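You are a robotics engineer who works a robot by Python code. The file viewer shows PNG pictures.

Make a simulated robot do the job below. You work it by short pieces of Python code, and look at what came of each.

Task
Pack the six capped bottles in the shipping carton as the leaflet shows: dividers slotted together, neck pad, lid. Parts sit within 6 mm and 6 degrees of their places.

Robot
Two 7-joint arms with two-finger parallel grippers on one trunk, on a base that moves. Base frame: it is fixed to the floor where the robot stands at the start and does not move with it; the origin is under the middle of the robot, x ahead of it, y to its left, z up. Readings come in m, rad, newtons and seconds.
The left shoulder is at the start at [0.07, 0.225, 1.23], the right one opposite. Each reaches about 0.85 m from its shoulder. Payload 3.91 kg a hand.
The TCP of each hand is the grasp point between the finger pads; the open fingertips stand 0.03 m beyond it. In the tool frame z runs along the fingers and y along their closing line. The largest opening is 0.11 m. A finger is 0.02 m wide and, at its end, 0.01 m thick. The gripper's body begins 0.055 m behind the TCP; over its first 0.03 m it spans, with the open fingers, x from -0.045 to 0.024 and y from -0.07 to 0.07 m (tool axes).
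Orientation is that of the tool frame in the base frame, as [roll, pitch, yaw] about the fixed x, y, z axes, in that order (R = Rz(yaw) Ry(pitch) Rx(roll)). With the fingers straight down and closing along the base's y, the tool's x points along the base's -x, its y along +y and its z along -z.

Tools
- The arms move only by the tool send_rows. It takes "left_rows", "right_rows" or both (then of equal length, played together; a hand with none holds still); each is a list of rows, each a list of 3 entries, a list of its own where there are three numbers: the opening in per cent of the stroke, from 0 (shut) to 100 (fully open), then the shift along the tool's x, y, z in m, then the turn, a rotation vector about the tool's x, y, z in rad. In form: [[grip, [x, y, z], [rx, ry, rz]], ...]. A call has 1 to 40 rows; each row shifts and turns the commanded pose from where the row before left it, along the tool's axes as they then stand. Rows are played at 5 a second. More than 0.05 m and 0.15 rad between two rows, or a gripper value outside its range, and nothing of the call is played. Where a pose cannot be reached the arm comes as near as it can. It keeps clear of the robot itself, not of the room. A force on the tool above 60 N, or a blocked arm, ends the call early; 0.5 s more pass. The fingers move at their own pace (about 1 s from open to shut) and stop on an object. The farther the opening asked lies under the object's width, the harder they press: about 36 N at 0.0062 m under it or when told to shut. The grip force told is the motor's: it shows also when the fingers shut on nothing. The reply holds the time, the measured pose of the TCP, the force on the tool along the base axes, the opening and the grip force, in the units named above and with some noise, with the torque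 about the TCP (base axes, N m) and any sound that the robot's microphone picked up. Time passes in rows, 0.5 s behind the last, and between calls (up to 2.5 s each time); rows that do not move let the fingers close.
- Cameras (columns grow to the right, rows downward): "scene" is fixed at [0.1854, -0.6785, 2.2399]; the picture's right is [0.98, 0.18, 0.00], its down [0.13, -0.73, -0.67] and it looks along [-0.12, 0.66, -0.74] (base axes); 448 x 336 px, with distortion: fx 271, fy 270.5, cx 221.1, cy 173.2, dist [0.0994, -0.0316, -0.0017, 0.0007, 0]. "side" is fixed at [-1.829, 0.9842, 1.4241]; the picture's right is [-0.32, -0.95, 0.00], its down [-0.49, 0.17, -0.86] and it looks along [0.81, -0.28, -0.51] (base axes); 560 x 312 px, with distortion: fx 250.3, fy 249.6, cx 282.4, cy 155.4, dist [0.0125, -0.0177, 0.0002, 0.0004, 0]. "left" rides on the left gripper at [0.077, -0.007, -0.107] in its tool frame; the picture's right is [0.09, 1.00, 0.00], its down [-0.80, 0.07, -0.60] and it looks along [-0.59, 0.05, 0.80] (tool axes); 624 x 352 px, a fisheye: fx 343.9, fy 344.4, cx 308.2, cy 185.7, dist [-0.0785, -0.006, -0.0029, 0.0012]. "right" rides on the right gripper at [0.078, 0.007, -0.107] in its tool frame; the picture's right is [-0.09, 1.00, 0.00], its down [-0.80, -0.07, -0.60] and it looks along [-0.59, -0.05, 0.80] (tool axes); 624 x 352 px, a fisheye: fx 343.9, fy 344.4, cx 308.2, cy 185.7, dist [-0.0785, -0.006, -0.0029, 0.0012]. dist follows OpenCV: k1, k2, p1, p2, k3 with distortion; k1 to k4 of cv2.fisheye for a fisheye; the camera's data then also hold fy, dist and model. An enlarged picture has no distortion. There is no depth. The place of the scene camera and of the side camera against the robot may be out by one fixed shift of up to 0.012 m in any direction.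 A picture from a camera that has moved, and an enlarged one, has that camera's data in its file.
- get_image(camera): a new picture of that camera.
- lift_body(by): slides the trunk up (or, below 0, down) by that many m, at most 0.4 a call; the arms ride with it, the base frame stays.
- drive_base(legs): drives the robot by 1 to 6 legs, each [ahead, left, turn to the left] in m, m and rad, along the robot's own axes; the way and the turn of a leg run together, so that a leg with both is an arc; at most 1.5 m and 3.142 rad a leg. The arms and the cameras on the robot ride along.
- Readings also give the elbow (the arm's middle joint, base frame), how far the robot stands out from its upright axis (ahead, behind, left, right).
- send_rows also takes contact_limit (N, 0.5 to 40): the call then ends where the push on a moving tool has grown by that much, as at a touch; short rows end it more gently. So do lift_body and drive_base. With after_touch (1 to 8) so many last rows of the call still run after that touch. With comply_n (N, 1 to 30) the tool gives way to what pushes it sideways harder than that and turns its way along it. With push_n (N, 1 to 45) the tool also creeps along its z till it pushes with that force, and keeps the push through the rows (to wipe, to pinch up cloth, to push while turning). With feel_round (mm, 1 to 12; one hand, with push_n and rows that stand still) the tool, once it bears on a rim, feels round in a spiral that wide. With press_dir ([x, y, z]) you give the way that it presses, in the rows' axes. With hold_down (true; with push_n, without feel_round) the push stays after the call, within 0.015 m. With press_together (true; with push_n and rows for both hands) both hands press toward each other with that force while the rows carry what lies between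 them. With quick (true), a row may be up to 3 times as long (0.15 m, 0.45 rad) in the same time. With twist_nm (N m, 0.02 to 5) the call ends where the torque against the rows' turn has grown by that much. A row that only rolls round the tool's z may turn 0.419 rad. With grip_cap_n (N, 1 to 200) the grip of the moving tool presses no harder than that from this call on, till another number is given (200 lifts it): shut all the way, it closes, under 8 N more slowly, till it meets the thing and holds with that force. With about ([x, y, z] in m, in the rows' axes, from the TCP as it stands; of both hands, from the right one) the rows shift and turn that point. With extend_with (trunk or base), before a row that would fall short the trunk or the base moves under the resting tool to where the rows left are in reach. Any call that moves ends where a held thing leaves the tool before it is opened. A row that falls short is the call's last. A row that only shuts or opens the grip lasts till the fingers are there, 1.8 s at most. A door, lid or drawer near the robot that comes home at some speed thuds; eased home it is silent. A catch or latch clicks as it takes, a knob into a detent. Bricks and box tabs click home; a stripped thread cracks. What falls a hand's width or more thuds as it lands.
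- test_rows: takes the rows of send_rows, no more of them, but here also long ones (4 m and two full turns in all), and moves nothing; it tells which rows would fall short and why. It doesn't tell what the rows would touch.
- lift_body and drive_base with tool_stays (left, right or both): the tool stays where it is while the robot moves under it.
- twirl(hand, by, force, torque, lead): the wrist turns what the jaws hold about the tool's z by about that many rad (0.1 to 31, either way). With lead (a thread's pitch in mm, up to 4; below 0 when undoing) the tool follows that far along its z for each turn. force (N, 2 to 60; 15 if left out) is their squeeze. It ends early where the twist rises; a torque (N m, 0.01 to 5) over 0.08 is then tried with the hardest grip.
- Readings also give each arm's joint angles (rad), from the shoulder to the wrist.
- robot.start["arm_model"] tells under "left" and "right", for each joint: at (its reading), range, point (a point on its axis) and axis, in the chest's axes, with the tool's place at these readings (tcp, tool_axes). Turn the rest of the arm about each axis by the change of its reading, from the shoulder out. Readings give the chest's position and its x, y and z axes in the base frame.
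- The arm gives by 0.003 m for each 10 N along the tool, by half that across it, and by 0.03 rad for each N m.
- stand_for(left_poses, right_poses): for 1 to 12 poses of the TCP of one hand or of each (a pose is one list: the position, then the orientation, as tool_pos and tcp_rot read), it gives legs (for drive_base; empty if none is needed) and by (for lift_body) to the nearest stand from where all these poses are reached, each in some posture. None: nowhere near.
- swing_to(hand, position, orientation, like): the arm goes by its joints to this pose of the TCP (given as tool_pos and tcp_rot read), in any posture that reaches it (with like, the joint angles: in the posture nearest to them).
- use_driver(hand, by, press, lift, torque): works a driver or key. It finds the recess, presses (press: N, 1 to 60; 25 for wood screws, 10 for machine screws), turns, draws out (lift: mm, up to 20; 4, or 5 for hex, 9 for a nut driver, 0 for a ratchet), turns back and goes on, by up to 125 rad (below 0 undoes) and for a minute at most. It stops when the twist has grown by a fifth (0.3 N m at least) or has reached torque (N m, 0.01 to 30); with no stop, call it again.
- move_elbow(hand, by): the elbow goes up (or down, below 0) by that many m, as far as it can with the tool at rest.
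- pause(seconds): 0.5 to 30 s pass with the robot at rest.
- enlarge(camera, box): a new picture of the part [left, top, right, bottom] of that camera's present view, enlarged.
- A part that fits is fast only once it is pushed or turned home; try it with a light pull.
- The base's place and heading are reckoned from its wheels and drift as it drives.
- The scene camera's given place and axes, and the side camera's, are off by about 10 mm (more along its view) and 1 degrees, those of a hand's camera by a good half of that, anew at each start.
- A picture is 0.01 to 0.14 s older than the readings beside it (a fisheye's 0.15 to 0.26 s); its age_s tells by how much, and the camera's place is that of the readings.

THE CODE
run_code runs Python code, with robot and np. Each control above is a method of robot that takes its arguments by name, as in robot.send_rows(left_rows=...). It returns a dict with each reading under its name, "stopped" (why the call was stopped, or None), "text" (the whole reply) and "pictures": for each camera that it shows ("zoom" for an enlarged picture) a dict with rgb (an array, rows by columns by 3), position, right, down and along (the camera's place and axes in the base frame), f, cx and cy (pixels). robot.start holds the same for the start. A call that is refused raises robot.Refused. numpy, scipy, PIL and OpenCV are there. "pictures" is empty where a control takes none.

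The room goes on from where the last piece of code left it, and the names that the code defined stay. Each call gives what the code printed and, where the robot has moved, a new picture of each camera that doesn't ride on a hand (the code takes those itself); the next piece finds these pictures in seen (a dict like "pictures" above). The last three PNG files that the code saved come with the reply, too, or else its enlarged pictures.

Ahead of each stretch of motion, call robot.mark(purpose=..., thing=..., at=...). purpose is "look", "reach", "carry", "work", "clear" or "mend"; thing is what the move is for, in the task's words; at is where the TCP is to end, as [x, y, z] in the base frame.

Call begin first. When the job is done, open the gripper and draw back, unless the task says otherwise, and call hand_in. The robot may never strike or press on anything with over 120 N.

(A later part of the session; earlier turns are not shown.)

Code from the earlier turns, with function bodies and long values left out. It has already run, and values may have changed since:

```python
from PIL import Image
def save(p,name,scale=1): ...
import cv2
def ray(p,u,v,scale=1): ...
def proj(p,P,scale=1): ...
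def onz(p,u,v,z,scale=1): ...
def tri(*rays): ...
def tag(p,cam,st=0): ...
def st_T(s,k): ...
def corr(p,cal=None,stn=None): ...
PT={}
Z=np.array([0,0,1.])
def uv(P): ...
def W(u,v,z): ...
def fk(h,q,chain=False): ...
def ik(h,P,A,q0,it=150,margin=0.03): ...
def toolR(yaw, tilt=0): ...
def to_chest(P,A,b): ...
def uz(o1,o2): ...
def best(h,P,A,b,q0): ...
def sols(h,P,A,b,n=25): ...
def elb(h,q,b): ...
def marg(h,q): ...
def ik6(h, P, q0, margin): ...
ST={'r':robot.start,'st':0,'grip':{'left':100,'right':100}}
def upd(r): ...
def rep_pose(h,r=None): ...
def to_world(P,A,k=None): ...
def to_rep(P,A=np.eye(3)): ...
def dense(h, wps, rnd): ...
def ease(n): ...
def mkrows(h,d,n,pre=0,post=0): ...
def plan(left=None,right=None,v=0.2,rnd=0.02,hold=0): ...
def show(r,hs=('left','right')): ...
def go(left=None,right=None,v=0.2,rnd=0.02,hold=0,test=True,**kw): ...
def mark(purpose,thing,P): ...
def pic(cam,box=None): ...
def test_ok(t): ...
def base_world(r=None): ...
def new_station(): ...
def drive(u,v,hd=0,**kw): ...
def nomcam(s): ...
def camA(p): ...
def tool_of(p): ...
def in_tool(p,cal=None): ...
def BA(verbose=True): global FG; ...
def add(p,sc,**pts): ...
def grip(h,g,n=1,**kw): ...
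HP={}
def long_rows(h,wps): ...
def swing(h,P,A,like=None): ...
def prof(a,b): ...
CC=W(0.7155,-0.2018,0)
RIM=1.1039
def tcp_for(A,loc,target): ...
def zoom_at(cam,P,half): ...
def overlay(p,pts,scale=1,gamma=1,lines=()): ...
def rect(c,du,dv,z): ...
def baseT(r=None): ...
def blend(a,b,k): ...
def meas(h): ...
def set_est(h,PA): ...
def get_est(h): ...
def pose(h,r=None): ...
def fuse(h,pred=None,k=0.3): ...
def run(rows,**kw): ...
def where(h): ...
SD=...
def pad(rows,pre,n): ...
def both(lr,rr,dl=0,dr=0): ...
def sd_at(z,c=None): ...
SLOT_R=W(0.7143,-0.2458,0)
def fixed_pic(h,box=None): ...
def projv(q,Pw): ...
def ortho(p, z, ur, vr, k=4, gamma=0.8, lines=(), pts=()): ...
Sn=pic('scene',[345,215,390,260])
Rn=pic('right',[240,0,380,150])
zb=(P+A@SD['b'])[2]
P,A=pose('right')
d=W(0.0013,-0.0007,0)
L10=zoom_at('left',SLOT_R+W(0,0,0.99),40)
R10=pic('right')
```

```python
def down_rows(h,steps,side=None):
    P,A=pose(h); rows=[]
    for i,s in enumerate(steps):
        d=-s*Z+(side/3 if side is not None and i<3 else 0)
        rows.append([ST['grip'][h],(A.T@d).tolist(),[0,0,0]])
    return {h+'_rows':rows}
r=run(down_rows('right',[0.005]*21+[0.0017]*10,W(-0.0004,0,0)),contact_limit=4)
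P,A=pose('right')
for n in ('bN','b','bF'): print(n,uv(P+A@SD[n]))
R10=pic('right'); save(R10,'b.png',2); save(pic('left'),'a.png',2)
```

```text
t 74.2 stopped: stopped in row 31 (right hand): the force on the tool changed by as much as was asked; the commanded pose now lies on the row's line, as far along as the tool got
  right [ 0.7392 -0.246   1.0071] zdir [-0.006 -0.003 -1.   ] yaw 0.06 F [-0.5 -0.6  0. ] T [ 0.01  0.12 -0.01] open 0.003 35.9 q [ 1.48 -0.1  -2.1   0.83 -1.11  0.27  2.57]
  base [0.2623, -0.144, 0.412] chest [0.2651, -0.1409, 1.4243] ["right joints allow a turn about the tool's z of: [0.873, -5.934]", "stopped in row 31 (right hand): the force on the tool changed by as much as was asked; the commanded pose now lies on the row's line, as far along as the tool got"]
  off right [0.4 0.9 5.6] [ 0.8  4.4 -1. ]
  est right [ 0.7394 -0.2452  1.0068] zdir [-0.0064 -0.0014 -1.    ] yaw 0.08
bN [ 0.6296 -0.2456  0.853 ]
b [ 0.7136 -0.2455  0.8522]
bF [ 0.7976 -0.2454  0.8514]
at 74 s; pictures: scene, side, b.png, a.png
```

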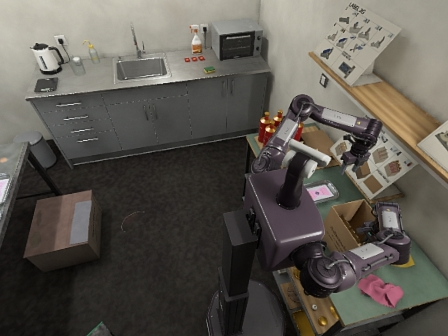

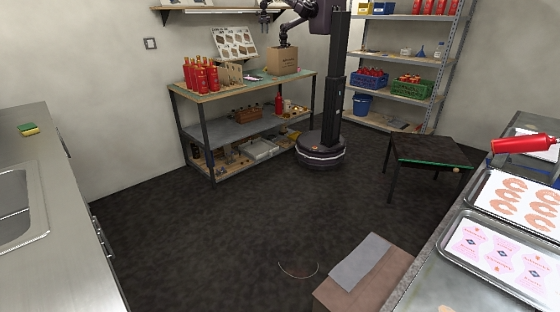

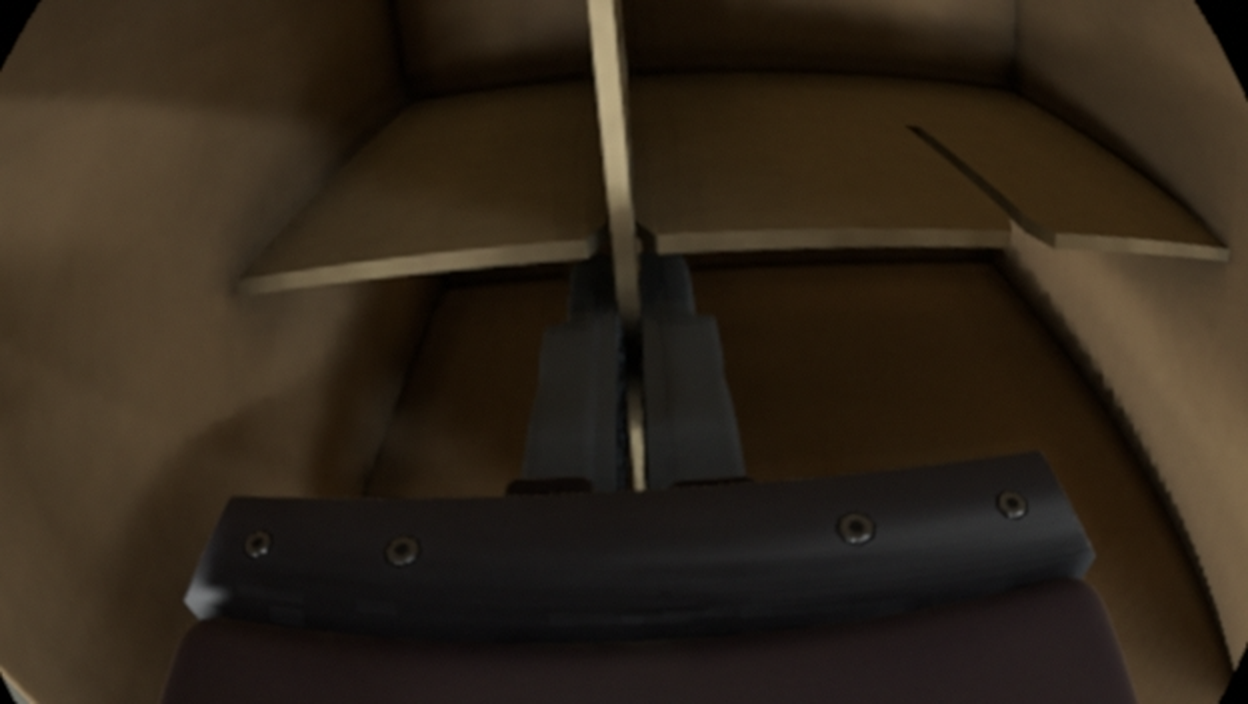

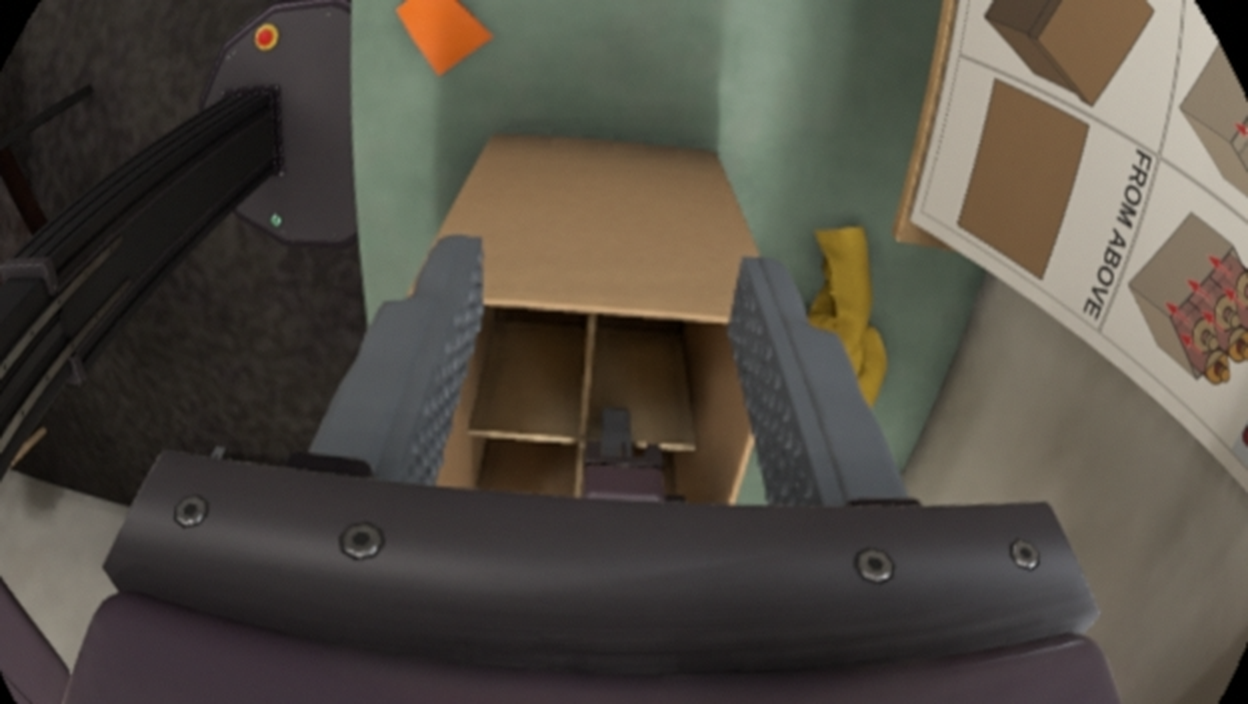

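```python
P,A=pose('right')
mark('clear','short divider',P+W(-0.02,0,0.2))
ST['grip']['right']=25
rows=plan(right=[(P+W(0,0,0.14),A),(P+W(-0.04,0,0.21),toolR(0))],v=0.2)
rows['right_rows']=pad(rows['right_rows'],4,len(rows['right_rows'])+4)
r=run(rows)
R15=pic('right'); save(R15,'a.png',2)
R15z=pic('right',[150,0,520,200])
Image.fromarray(ortho(R15z,1.002,(0.61,0.82),(-0.35,-0.05),4,0.7,rect(CC,0.086,0.13,1.002))).save('b.png')
```

```text
t 77.5 stopped: None
  right [ 0.6972 -0.2459  1.2177] zdir [ 0.002  0.002 -1.   ] yaw 0.06 F [-0.3 -0.2  0.3] T [-0.03 -0.03  0.  ] open 0.027 0.0 q [ 1.97  0.1  -1.96  1.37 -1.3   0.45  2.81]
  base [0.2623, -0.144, 0.412] chest [0.2649, -0.141, 1.4242] ["right joints allow a turn about the tool's z of: [0.175, -6.283]"]
  off right [-2.1 -1.  -0.1] [ 1.7 -2.6  1.7]
  est right [ 0.6988 -0.2455  1.2168] zdir [ 0.0008  0.0005 -1.    ] yaw 0.03
at 77 s; pictures: scene, side, a.png, b.png
```

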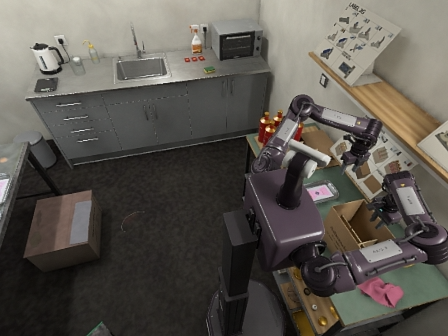

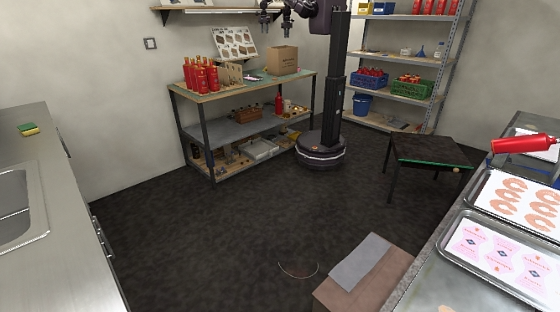

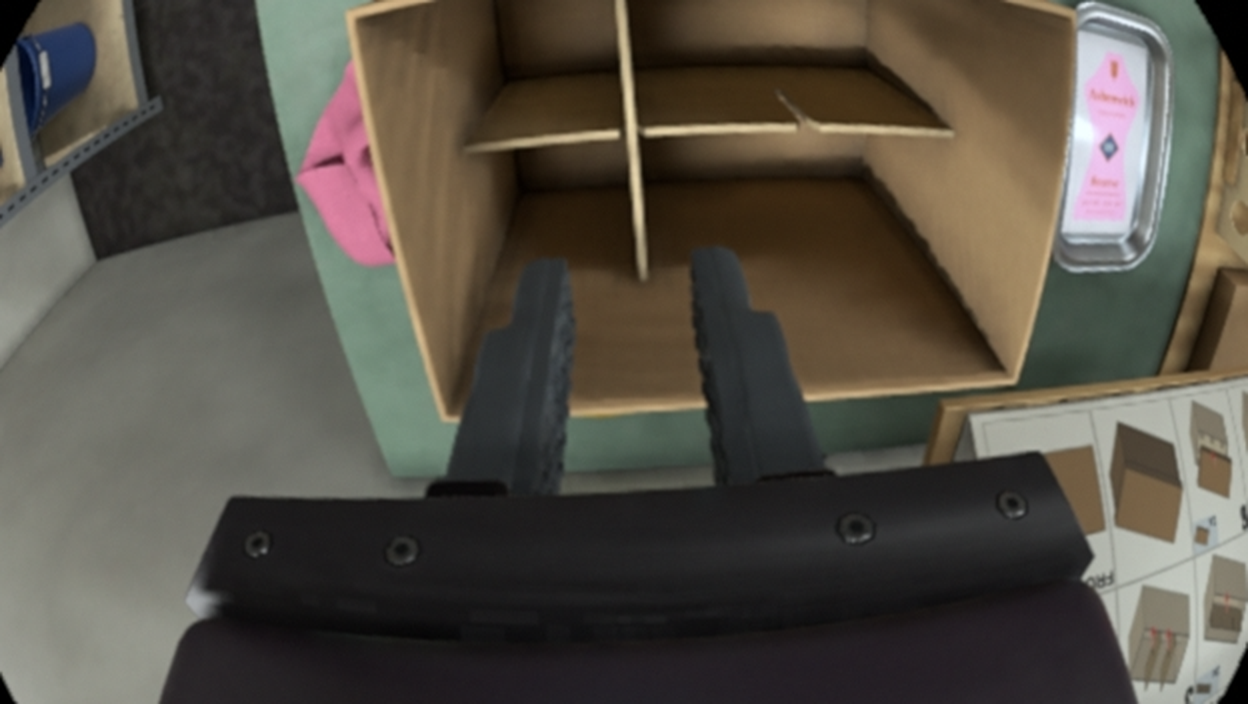

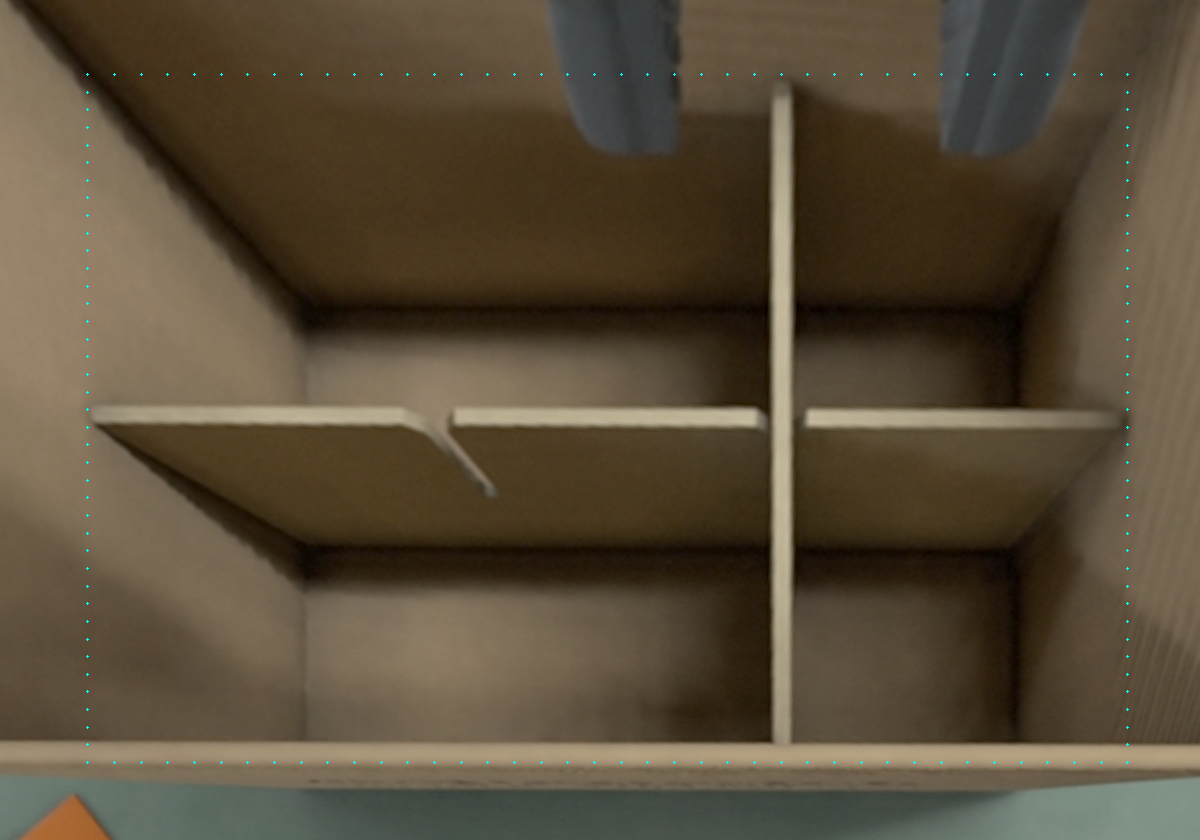

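```python
mark('reach','second short divider',W(0.724,0.514,1.012))
r=drive(0.185,0.495)
for h in ('left','right'): fuse(h,None,0.3); where(h)
R16=pic('right',[190,0,540,230]); save(R16,'a.png',2); L16=pic('left'); save(L16,'b.png',2)
```

```text
t 82.7 stopped: None
  left [0.7297 0.7528 1.2694] zdir [-0.001 -0.007 -1.   ] yaw -90.31 F [ 0.4  0.1 -0.4] T [-0.02 -0.    0.  ] open 0.0552 0.0 q [ 2.24  0.68 -2.24  1.56 -1.37  0.51  0.78]
  right [0.7117 0.4873 1.2174] zdir [ 0.001 -0.002 -1.   ] yaw -0.4 F [ 0.5  0.3 -0.8] T [ 0.02  0.01 -0.01] open 0.027 0.1 q [ 1.97  0.1  -1.96  1.37 -1.3   0.45  2.81]
  base [-0.031, 0.5291, 0.397] chest [-0.0262, 0.5375, 1.426] []
  base uv [0.1896 0.4955 0.    ] -1.636185787110916
  est left [0.7305 0.7528 1.2689] zdir [-0.0008 -0.0063 -1.    ] yaw -90.28
  est right [0.7117 0.4861 1.2168] zdir [ 0.001  -0.0007 -1.    ] yaw -0.46
at 83 s; pictures: scene, side, a.png, b.png
```

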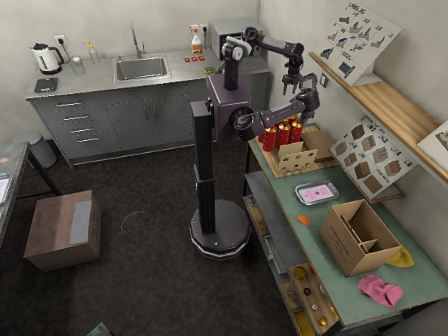

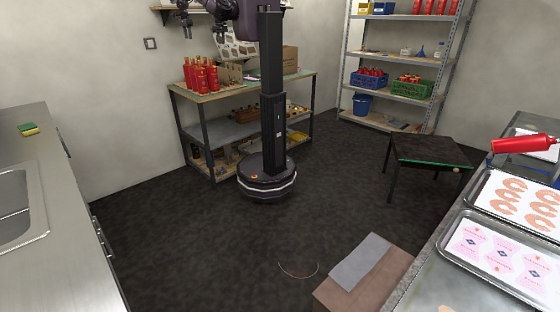

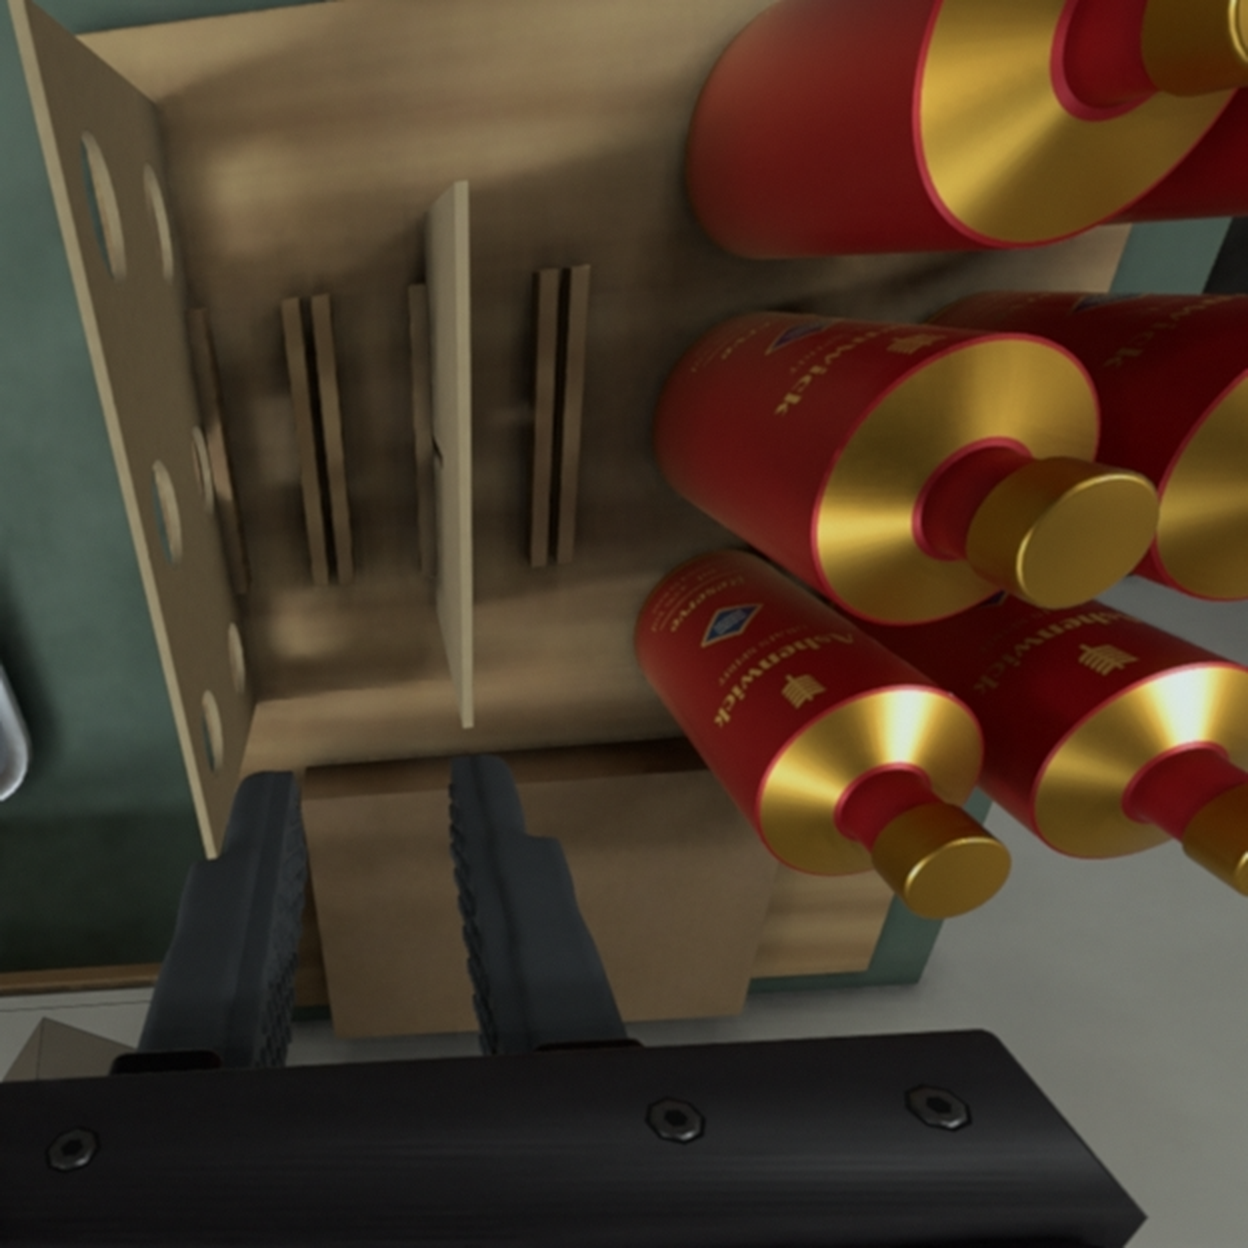

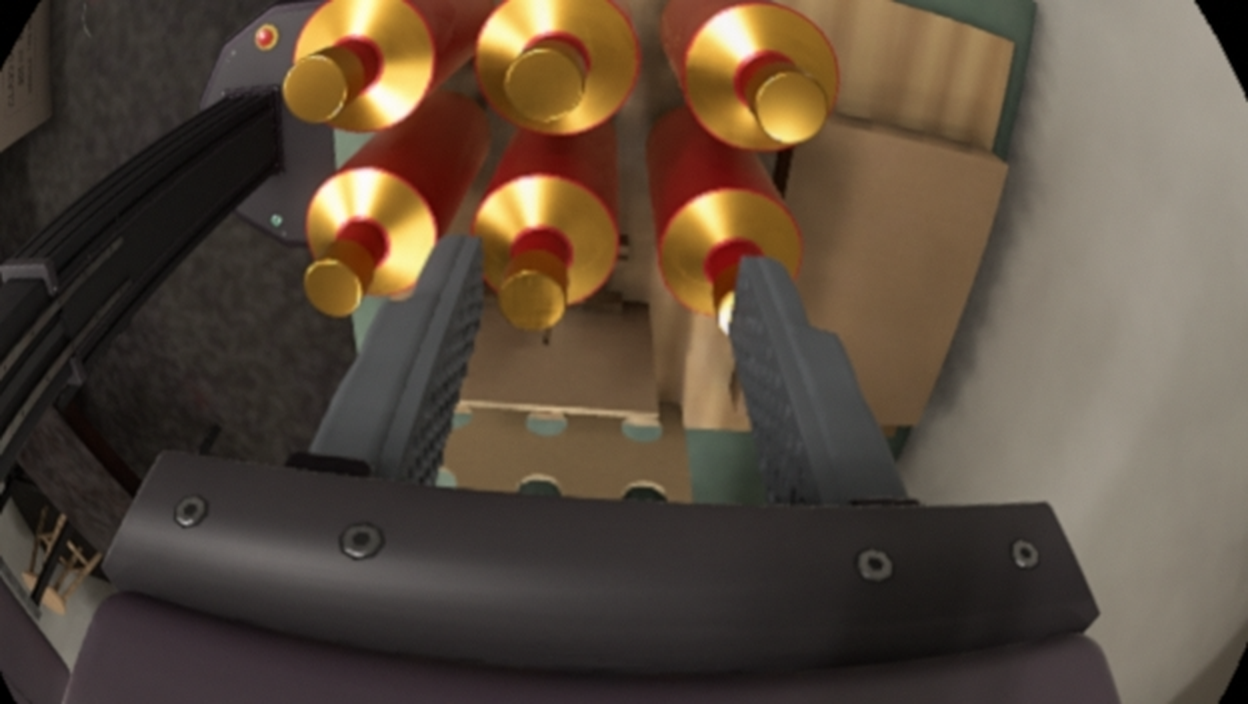

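```python
add(R16,2,s1_top_F=(461,182),s1_top_B=(467,726),capMR=(1087,541),capBR=(957,878),lid_top_BR=(335,1039),lid_top_BL=(744,1014),board_BL=(867,969),table_BL=(918,982))
add(L16,2,capFL=(315,89),capML=(545,85),capBL=(790,108),capFR=(333,287),capMR=(533,301),lid_top_BL=(1008,165),board_BL=(1014,41))
BA()
for n in ('s1_top_F','s1_top_B','capFL','capML','capBL','capFR','capMR','capBR','c_top_FL','c_top_BL','c_top_BR','c_top_FR'): print(n,uv(PT[n]))
for h in ('left','right'): where(h)
q=corr(R16)
for a in ((461,182),(467,726)): print(uv(onz(q,*a,PT['s1_top_F'][2],2)))
print(uv(onz(corr(L16),545,85,PT['capML'][2],2)))
```

```text
cost 54.6 n 196
[('board_BL', 'left', 3, [-1.2, 2.9], 2.2), ('lid_bot_FR', 'right', 1, [1.8, 1.4], 2.2), ('tipR2', 'scene', 0, [-1.3, -5.4], 2.8)]
{'scene': array([-0.0037,  0.0048, -0.011 , -0.0054,  0.006 ,  0.0049]), 'side': array([-0.0049,  0.0089,  0.0046,  0.0149,  0.0004,  0.0045]), 'left': array([0.0014, 0.001 , 0.0057, 0.0015, 0.0001, 0.0052]), 'right': array([-0.0024, -0.0001, -0.003 , -0.0047, -0.0071, -0.0053])}
{0: array([0., 0., 0.]), 1: array([-0.0007, -0.001 ,  0.0078]), 2: array([0.0002, 0.0021, 0.006 ]), 3: array([ 0.0018, -0.0061,  0.0109])} [0.0095 0.0289 0.0004]
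s1_top_F [0.6157 0.5137 1.0059]
s1_top_B [0.7837 0.5134 1.0059]
capFL [0.6038 0.7597 1.1009]
capML [0.7042 0.7596 1.101 ]
capBL [0.8045 0.7607 1.101 ]
capFR [0.6042 0.6594 1.101 ]
capMR [0.7034 0.6576 1.101 ]
capBR [0.8047 0.6592 1.101 ]
c_top_FL [ 0.6263 -0.0696  1.1033]
c_top_BL [ 0.804  -0.0688  1.1035]
c_top_BR [ 0.8046 -0.3356  1.1036]
c_top_FR [ 0.6259 -0.3354  1.1037]
  est left [0.7318 0.7474 1.2689] zdir [-0.0008 -0.0063 -1.    ] yaw -89.99
  est right [0.7144 0.4805 1.2168] zdir [ 0.001  -0.0007 -1.    ] yaw -0.17
[0.6157 0.5134 1.0059]
[0.7833 0.5127 1.0059]
[0.7046 0.7598 1.101 ]
at 83 s; pictures: none, as the robot has not moved
```

```python
CAPZ=1.101
gR=W(0.7225,0.5132,1.011); gL=W(0.7044,0.7597,CAPZ-0.007)
mark('reach','second short divider and first bottle',gR)
r=go(right=[(gR+W(0,0,0.07),toolR(-0.15),22),(gR,toolR(-0.15),20)],left=[(gL+W(0,0,0.06),toolR(-45),50),(gL,toolR(-45),48)],v=0.16,rnd=0.015,hold=1)
R17=pic('right'); save(R17,'a.png',2); L17=pic('left'); save(L17,'b.png',2)
```

```text
t 85.7 stopped: None
  left [0.7049 0.7591 1.0951] zdir [ 0.002 -0.003 -1.   ] yaw -44.81 F [0.1 0.4 0. ] T [0.02 0.   0.02] open 0.0532 0.0 q [ 1.86  0.81 -2.21  1.64 -1.13  0.16  1.62]
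  right [0.7233 0.5143 1.0106] zdir [ 0.     0.006 -1.   ] yaw -0.17 F [ 0.   0.5 -0.2] T [ 0.02 -0.02  0.03] open 0.022 0.0 q [ 1.5  -0.1  -2.08  0.99 -1.1   0.21  2.71]
  base [-0.0311, 0.5292, 0.397] chest [-0.0266, 0.5366, 1.4281] ["left joints allow a turn about the tool's z of: [4.712, -1.396]", "right joints allow a turn about the tool's z of: [0.698, -6.109]"]
  off left [ 1.7 -0.7  0.7] [-3.8 -2.2  3.2]
  est left [0.7049 0.7595 1.0942] zdir [ 0.0007 -0.0011 -1.    ] yaw -44.94
  off right [0.6 0.8 0.3] [ 6.1 -0.4  0.4]
  est right [0.7227 0.5135 1.0111] zdir [ 0.0001  0.0018 -1.    ] yaw -0.14
at 86 s; pictures: scene, side, a.png, b.png
```

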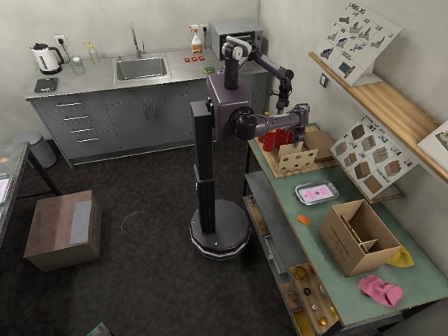

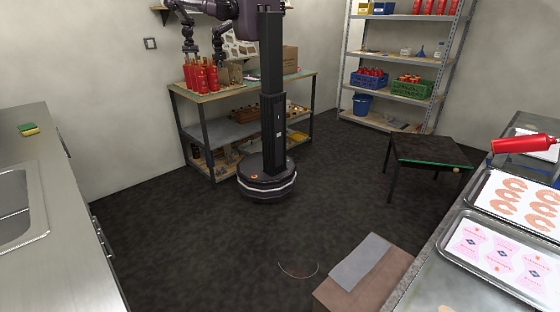

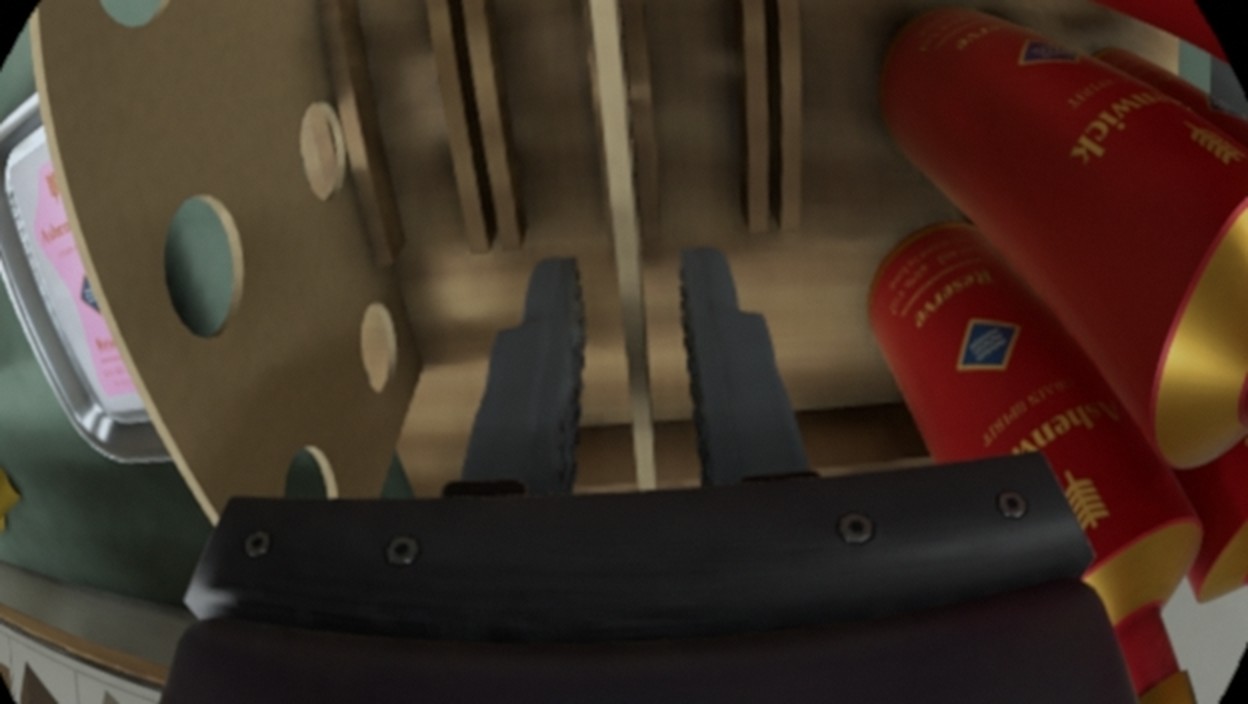

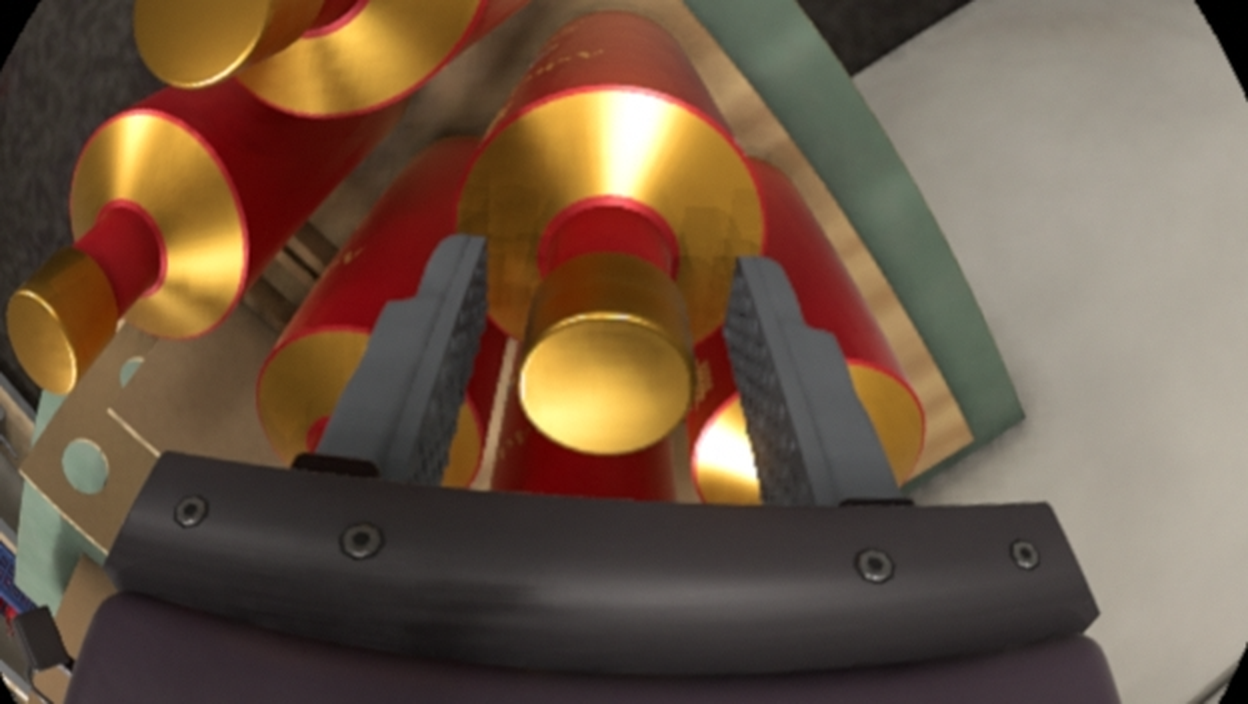

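```python
def circ(c,A,r,n=72): return [c+A[:,0]*r*np.cos(t)+A[:,1]*r*np.sin(t) for t in np.linspace(0,2*np.pi,n,endpoint=False)]
def tool_overlay(p,pts,scale=2,gamma=0.8):
    im=(np.clip((p['rgb']/255.)**gamma,0,1)*255).astype('uint8'); im=cv2.resize(im,None,fx=scale,fy=scale,interpolation=cv2.INTER_CUBIC); q=in_tool(p)
    for X in pts: cv2.circle(im,tuple(int(round(x)) for x in proj(q,X,scale)),1,(0,255,255),-1)
    return im
def bottle_pts(top,bot):
    ax=(bot-top)/np.linalg.norm(bot-top); I=np.eye(3)
    return circ(top+ax*0.001,I,0.016,40)+circ(top+ax*0.0605,I,0.04)+circ(top+ax*0.243,I,0.04)
q=in_tool(L17); o,d=ray(q,607,386,2); print(o+d*(-0.007-o[2])/d[2])
r=run({'left_rows':[[0,[0,0,0],[0,0,0]]],'right_rows':[[0,[0,0,0],[0,0,0]]]})
HP['s1']=pose('right'); HP['b1']=pose('left')
L18=pic('left',[190,0,430,240]); Image.fromarray(tool_overlay(L18,bottle_pts(np.array([0,0,-0.007]),np.array([0,0,0.238])))).save('a.png')
R18=pic('right',[270,0,350,80]); save(R18,'b.png',1.6)
```

```text
[-0.0004 -0.0004 -0.007 ]
t 86.9 stopped: None
  left [0.7048 0.7587 1.0952] zdir [ 0.004 -0.002 -1.   ] yaw -44.93 F [-0.2 -1.9 -0.2] T [ 0.01 -0.1   0.01] open 0.0315 36.0 q [ 1.86  0.81 -2.2   1.65 -1.13  0.16  1.62]
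  right [0.7237 0.514  1.0106] zdir [ 0.     0.006 -1.   ] yaw -0.11 F [-0.2 -0.1  0.1] T [ 0.02 -0.03  0.01] open 0.003 35.6 q [ 1.5  -0.1  -2.08  0.99 -1.1   0.21  2.71]
  base [-0.0311, 0.5292, 0.397] chest [-0.0263, 0.5364, 1.4281] ['left_mean force: [0.42, -0.15, 0.44]', 'right_mean force: [0.03, 0.0, -0.04]', "left joints allow a turn about the tool's z of: [4.712, -1.396]", "right joints allow a turn about the tool's z of: [0.698, -6.109]"]
  off left [ 0.3 -1.6  1.1] [-0.6 -2.4 -0.1]
  est left [0.705  0.759  1.0945] zdir [ 0.0014 -0.0013 -1.    ] yaw -44.95
  off right [ 0.5  0.1 -0.3] [ 3.2  0.5 -0.1]
  est right [0.7228 0.5135 1.011 ] zdir [-0.0001  0.0028 -1.    ] yaw -0.14
at 87 s; pictures: scene, side, a.png, b.png
```

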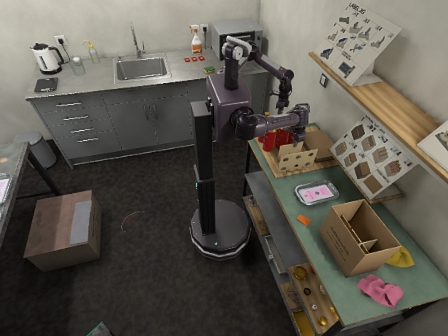

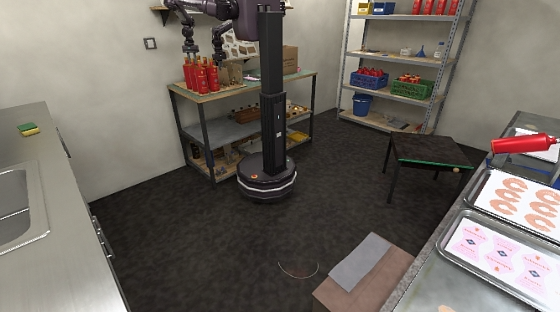

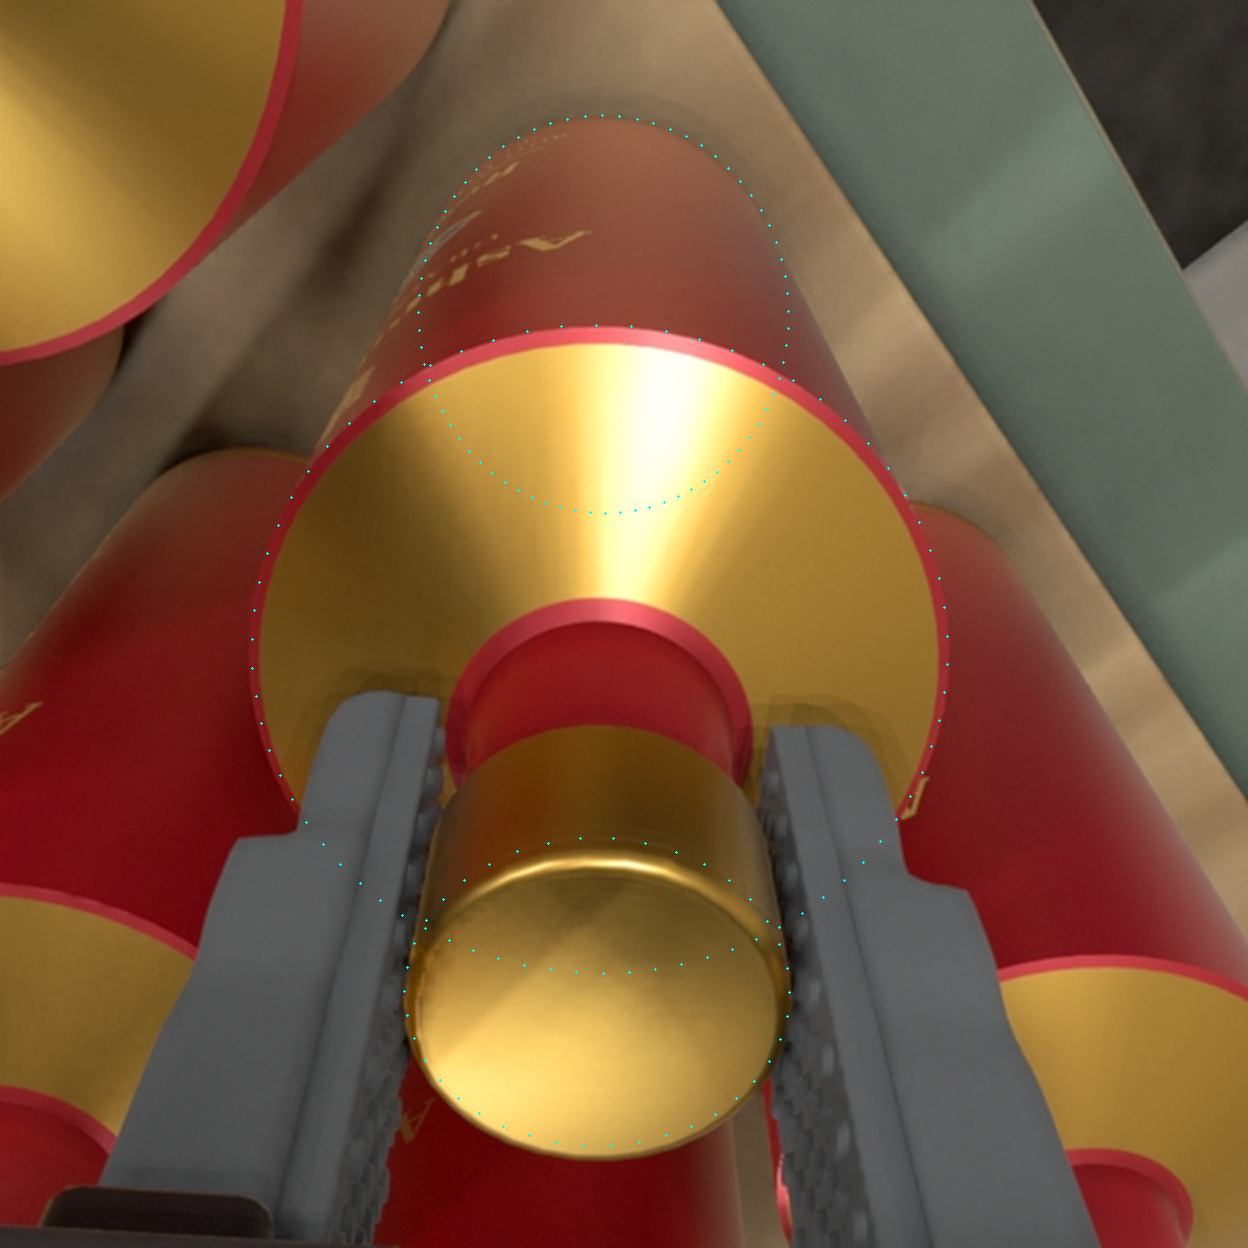

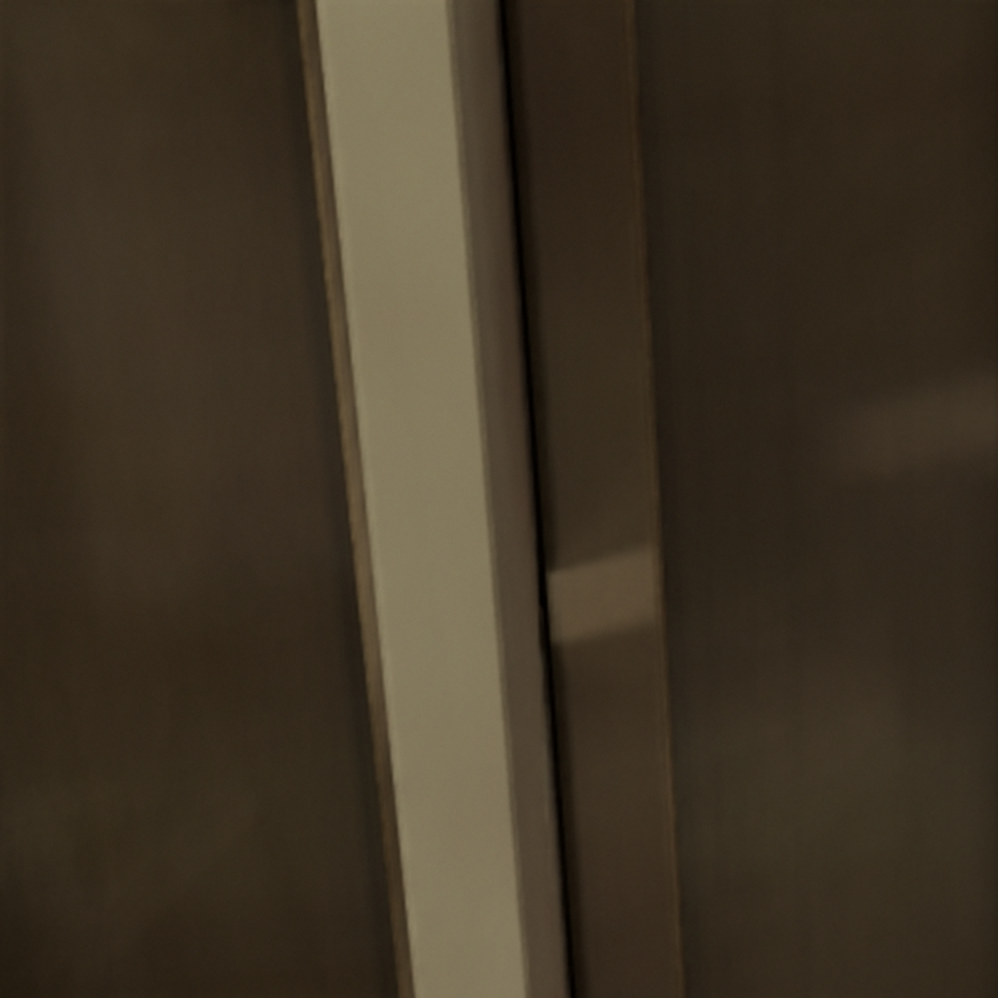

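```python
PL,AL=pose('left'); PR,AR=pose('right')
mark('carry','second short divider and first bottle',W(0.738,-0.158,1.27))
r=go(right=[(PR+W(0,0,0.1),AR),(PR+W(0.01,-0.01,0.275),AR)],left=[(PL+W(0,0,0.2),AL),(PL+W(-0.005,-0.005,0.275),AL)],v=0.17,hold=2)
L19=pic('left',[190,0,430,240]); Image.fromarray(tool_overlay(L19,bottle_pts(np.array([0,0,-0.007]),np.array([0,0,0.238])))).save('a.png')
```

```text
t 89.9 stopped: None
  left [0.6991 0.7551 1.3709] zdir [ 0.002 -0.001 -1.   ] yaw -44.93 F [ 1.3 -0.3 -4.9] T [0.03 0.01 0.05] open 0.0315 35.3 q [ 2.59  0.61 -2.42  1.61 -1.42  0.76  1.52]
  right [0.7338 0.5052 1.2865] zdir [ 0.     0.006 -1.   ] yaw -0.11 F [-0.6  0.5 -0.1] T [-0.01 -0.02 -0.03] open 0.003 36.0 q [ 2.14 -0.05 -2.06  1.19 -1.3   0.71  2.75]
  base [-0.0311, 0.5292, 0.397] chest [-0.0259, 0.5364, 1.4254] ['left_mean force: [-0.25, 0.17, -5.73]', 'right_mean force: [-0.19, -0.08, -0.24]', "left joints allow a turn about the tool's z of: [4.538, -1.396]", "right joints allow a turn about the tool's z of: [0.349, -6.283]"]
  off left [-0.2  0.1  0.6] [0.1 0.  0.3]
  est left [0.6999 0.754  1.3697] zdir [ 0.0014 -0.0013 -1.    ] yaw -44.94
  off right [1.  0.8 0.4] [2.6 0.7 0.1]
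  est right [0.7331 0.5037 1.2861] zdir [-0.0003  0.0036 -1.    ] yaw -0.14
at 90 s; pictures: scene, side, a.png
```

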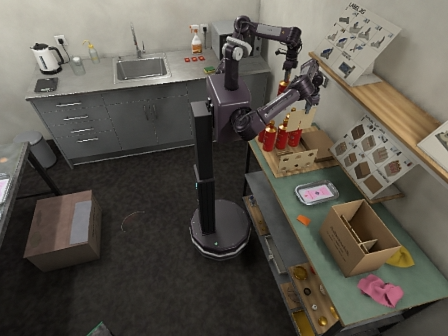

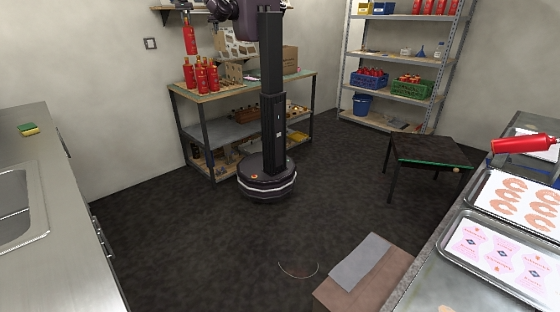

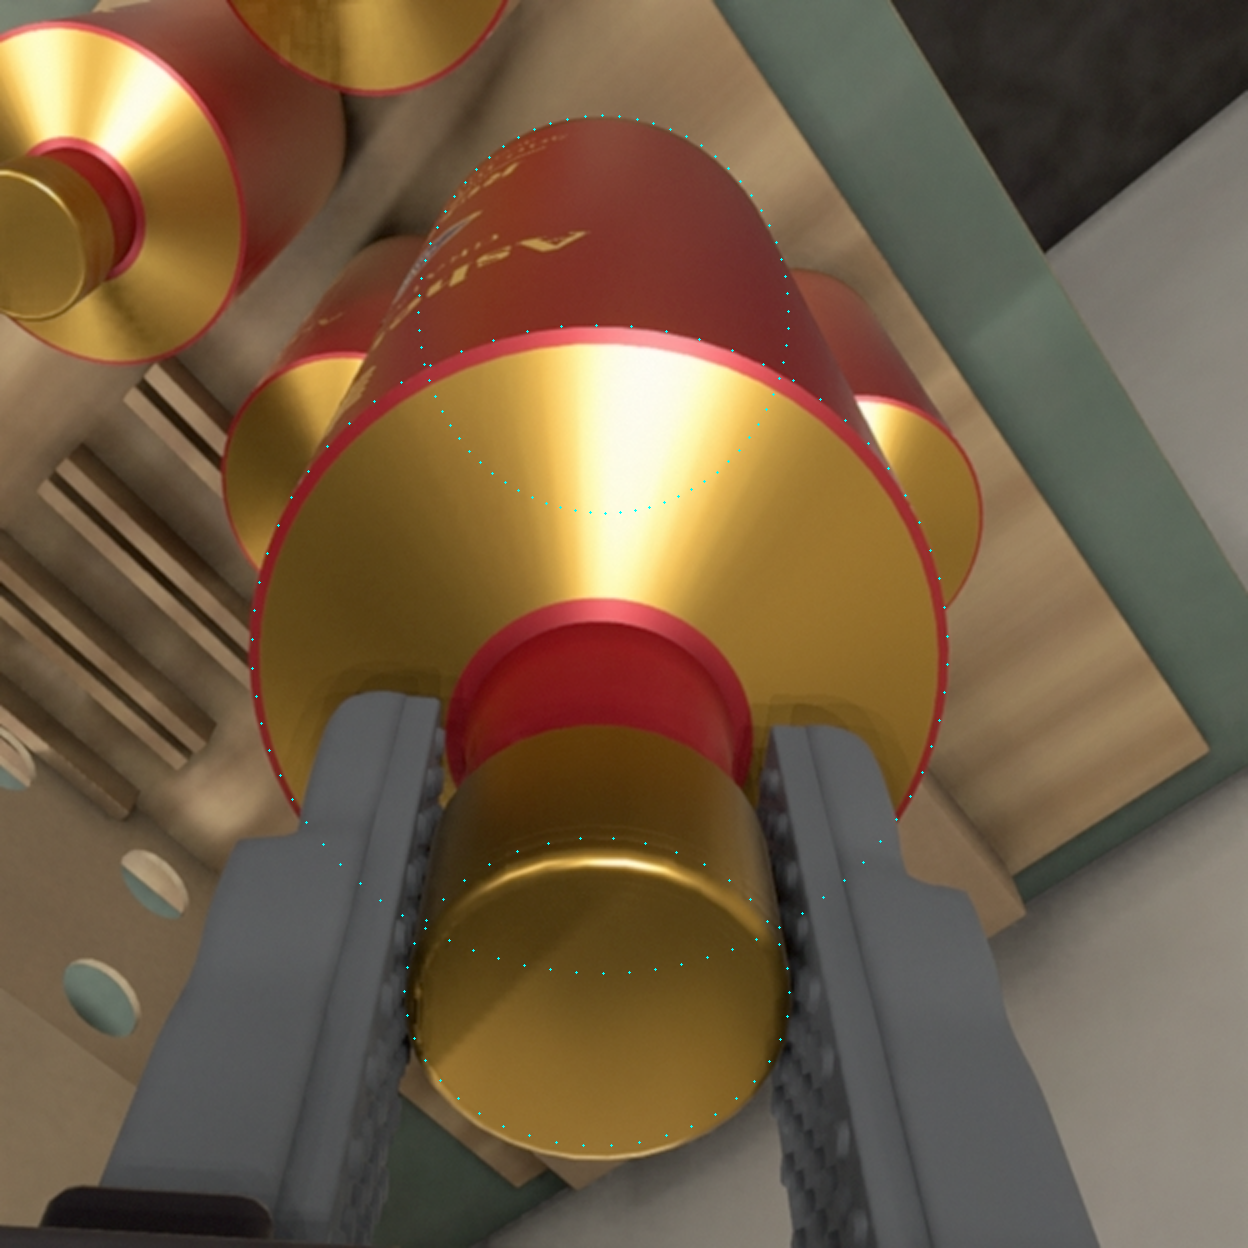

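```python
r=drive(0.185,-0.17)
for h in ('left','right'): fuse(h,None,0.3); where(h)
R20=pic('right',[130,0,490,170]); save(R20,'a.png',2)
L20=pic('left'); Image.fromarray(tool_overlay(L20,bottle_pts(np.array([0,0,-0.007]),np.array([0,0,0.238])))).save('b.png')
S20=pic('scene',[330,175,410,255]); save(S20,'c.png',3)
```

```text
t 93.9 stopped: None
  left [0.6861 0.103  1.3704] zdir [ 0.001 -0.005 -1.   ] yaw -44.3 F [-0.9 -0.1 -7.2] T [0.   0.01 0.01] open 0.0315 36.3 q [ 2.58  0.61 -2.42  1.61 -1.42  0.76  1.52]
  right [ 0.722  -0.1476  1.2862] zdir [-0.001  0.003 -1.   ] yaw 0.52 F [-0.6  0.6  0.4] T [-0.03 -0.02  0.01] open 0.003 35.9 q [ 2.14 -0.05 -2.06  1.19 -1.3   0.71  2.75]
  base [0.2281, -0.0745, 0.41] chest [0.2322, -0.069, 1.4251] []
  base uv [ 0.1823 -0.1695  0.    ] -0.6043269043492405
  est left [0.6865 0.1032 1.3699] zdir [ 0.0012 -0.0019 -1.    ] yaw -44.23
  est right [ 0.7227 -0.1467  1.2859] zdir [-0.0007  0.0034 -1.    ] yaw 0.57
at 94 s; pictures: scene, side, a.png, b.png, c.png
```

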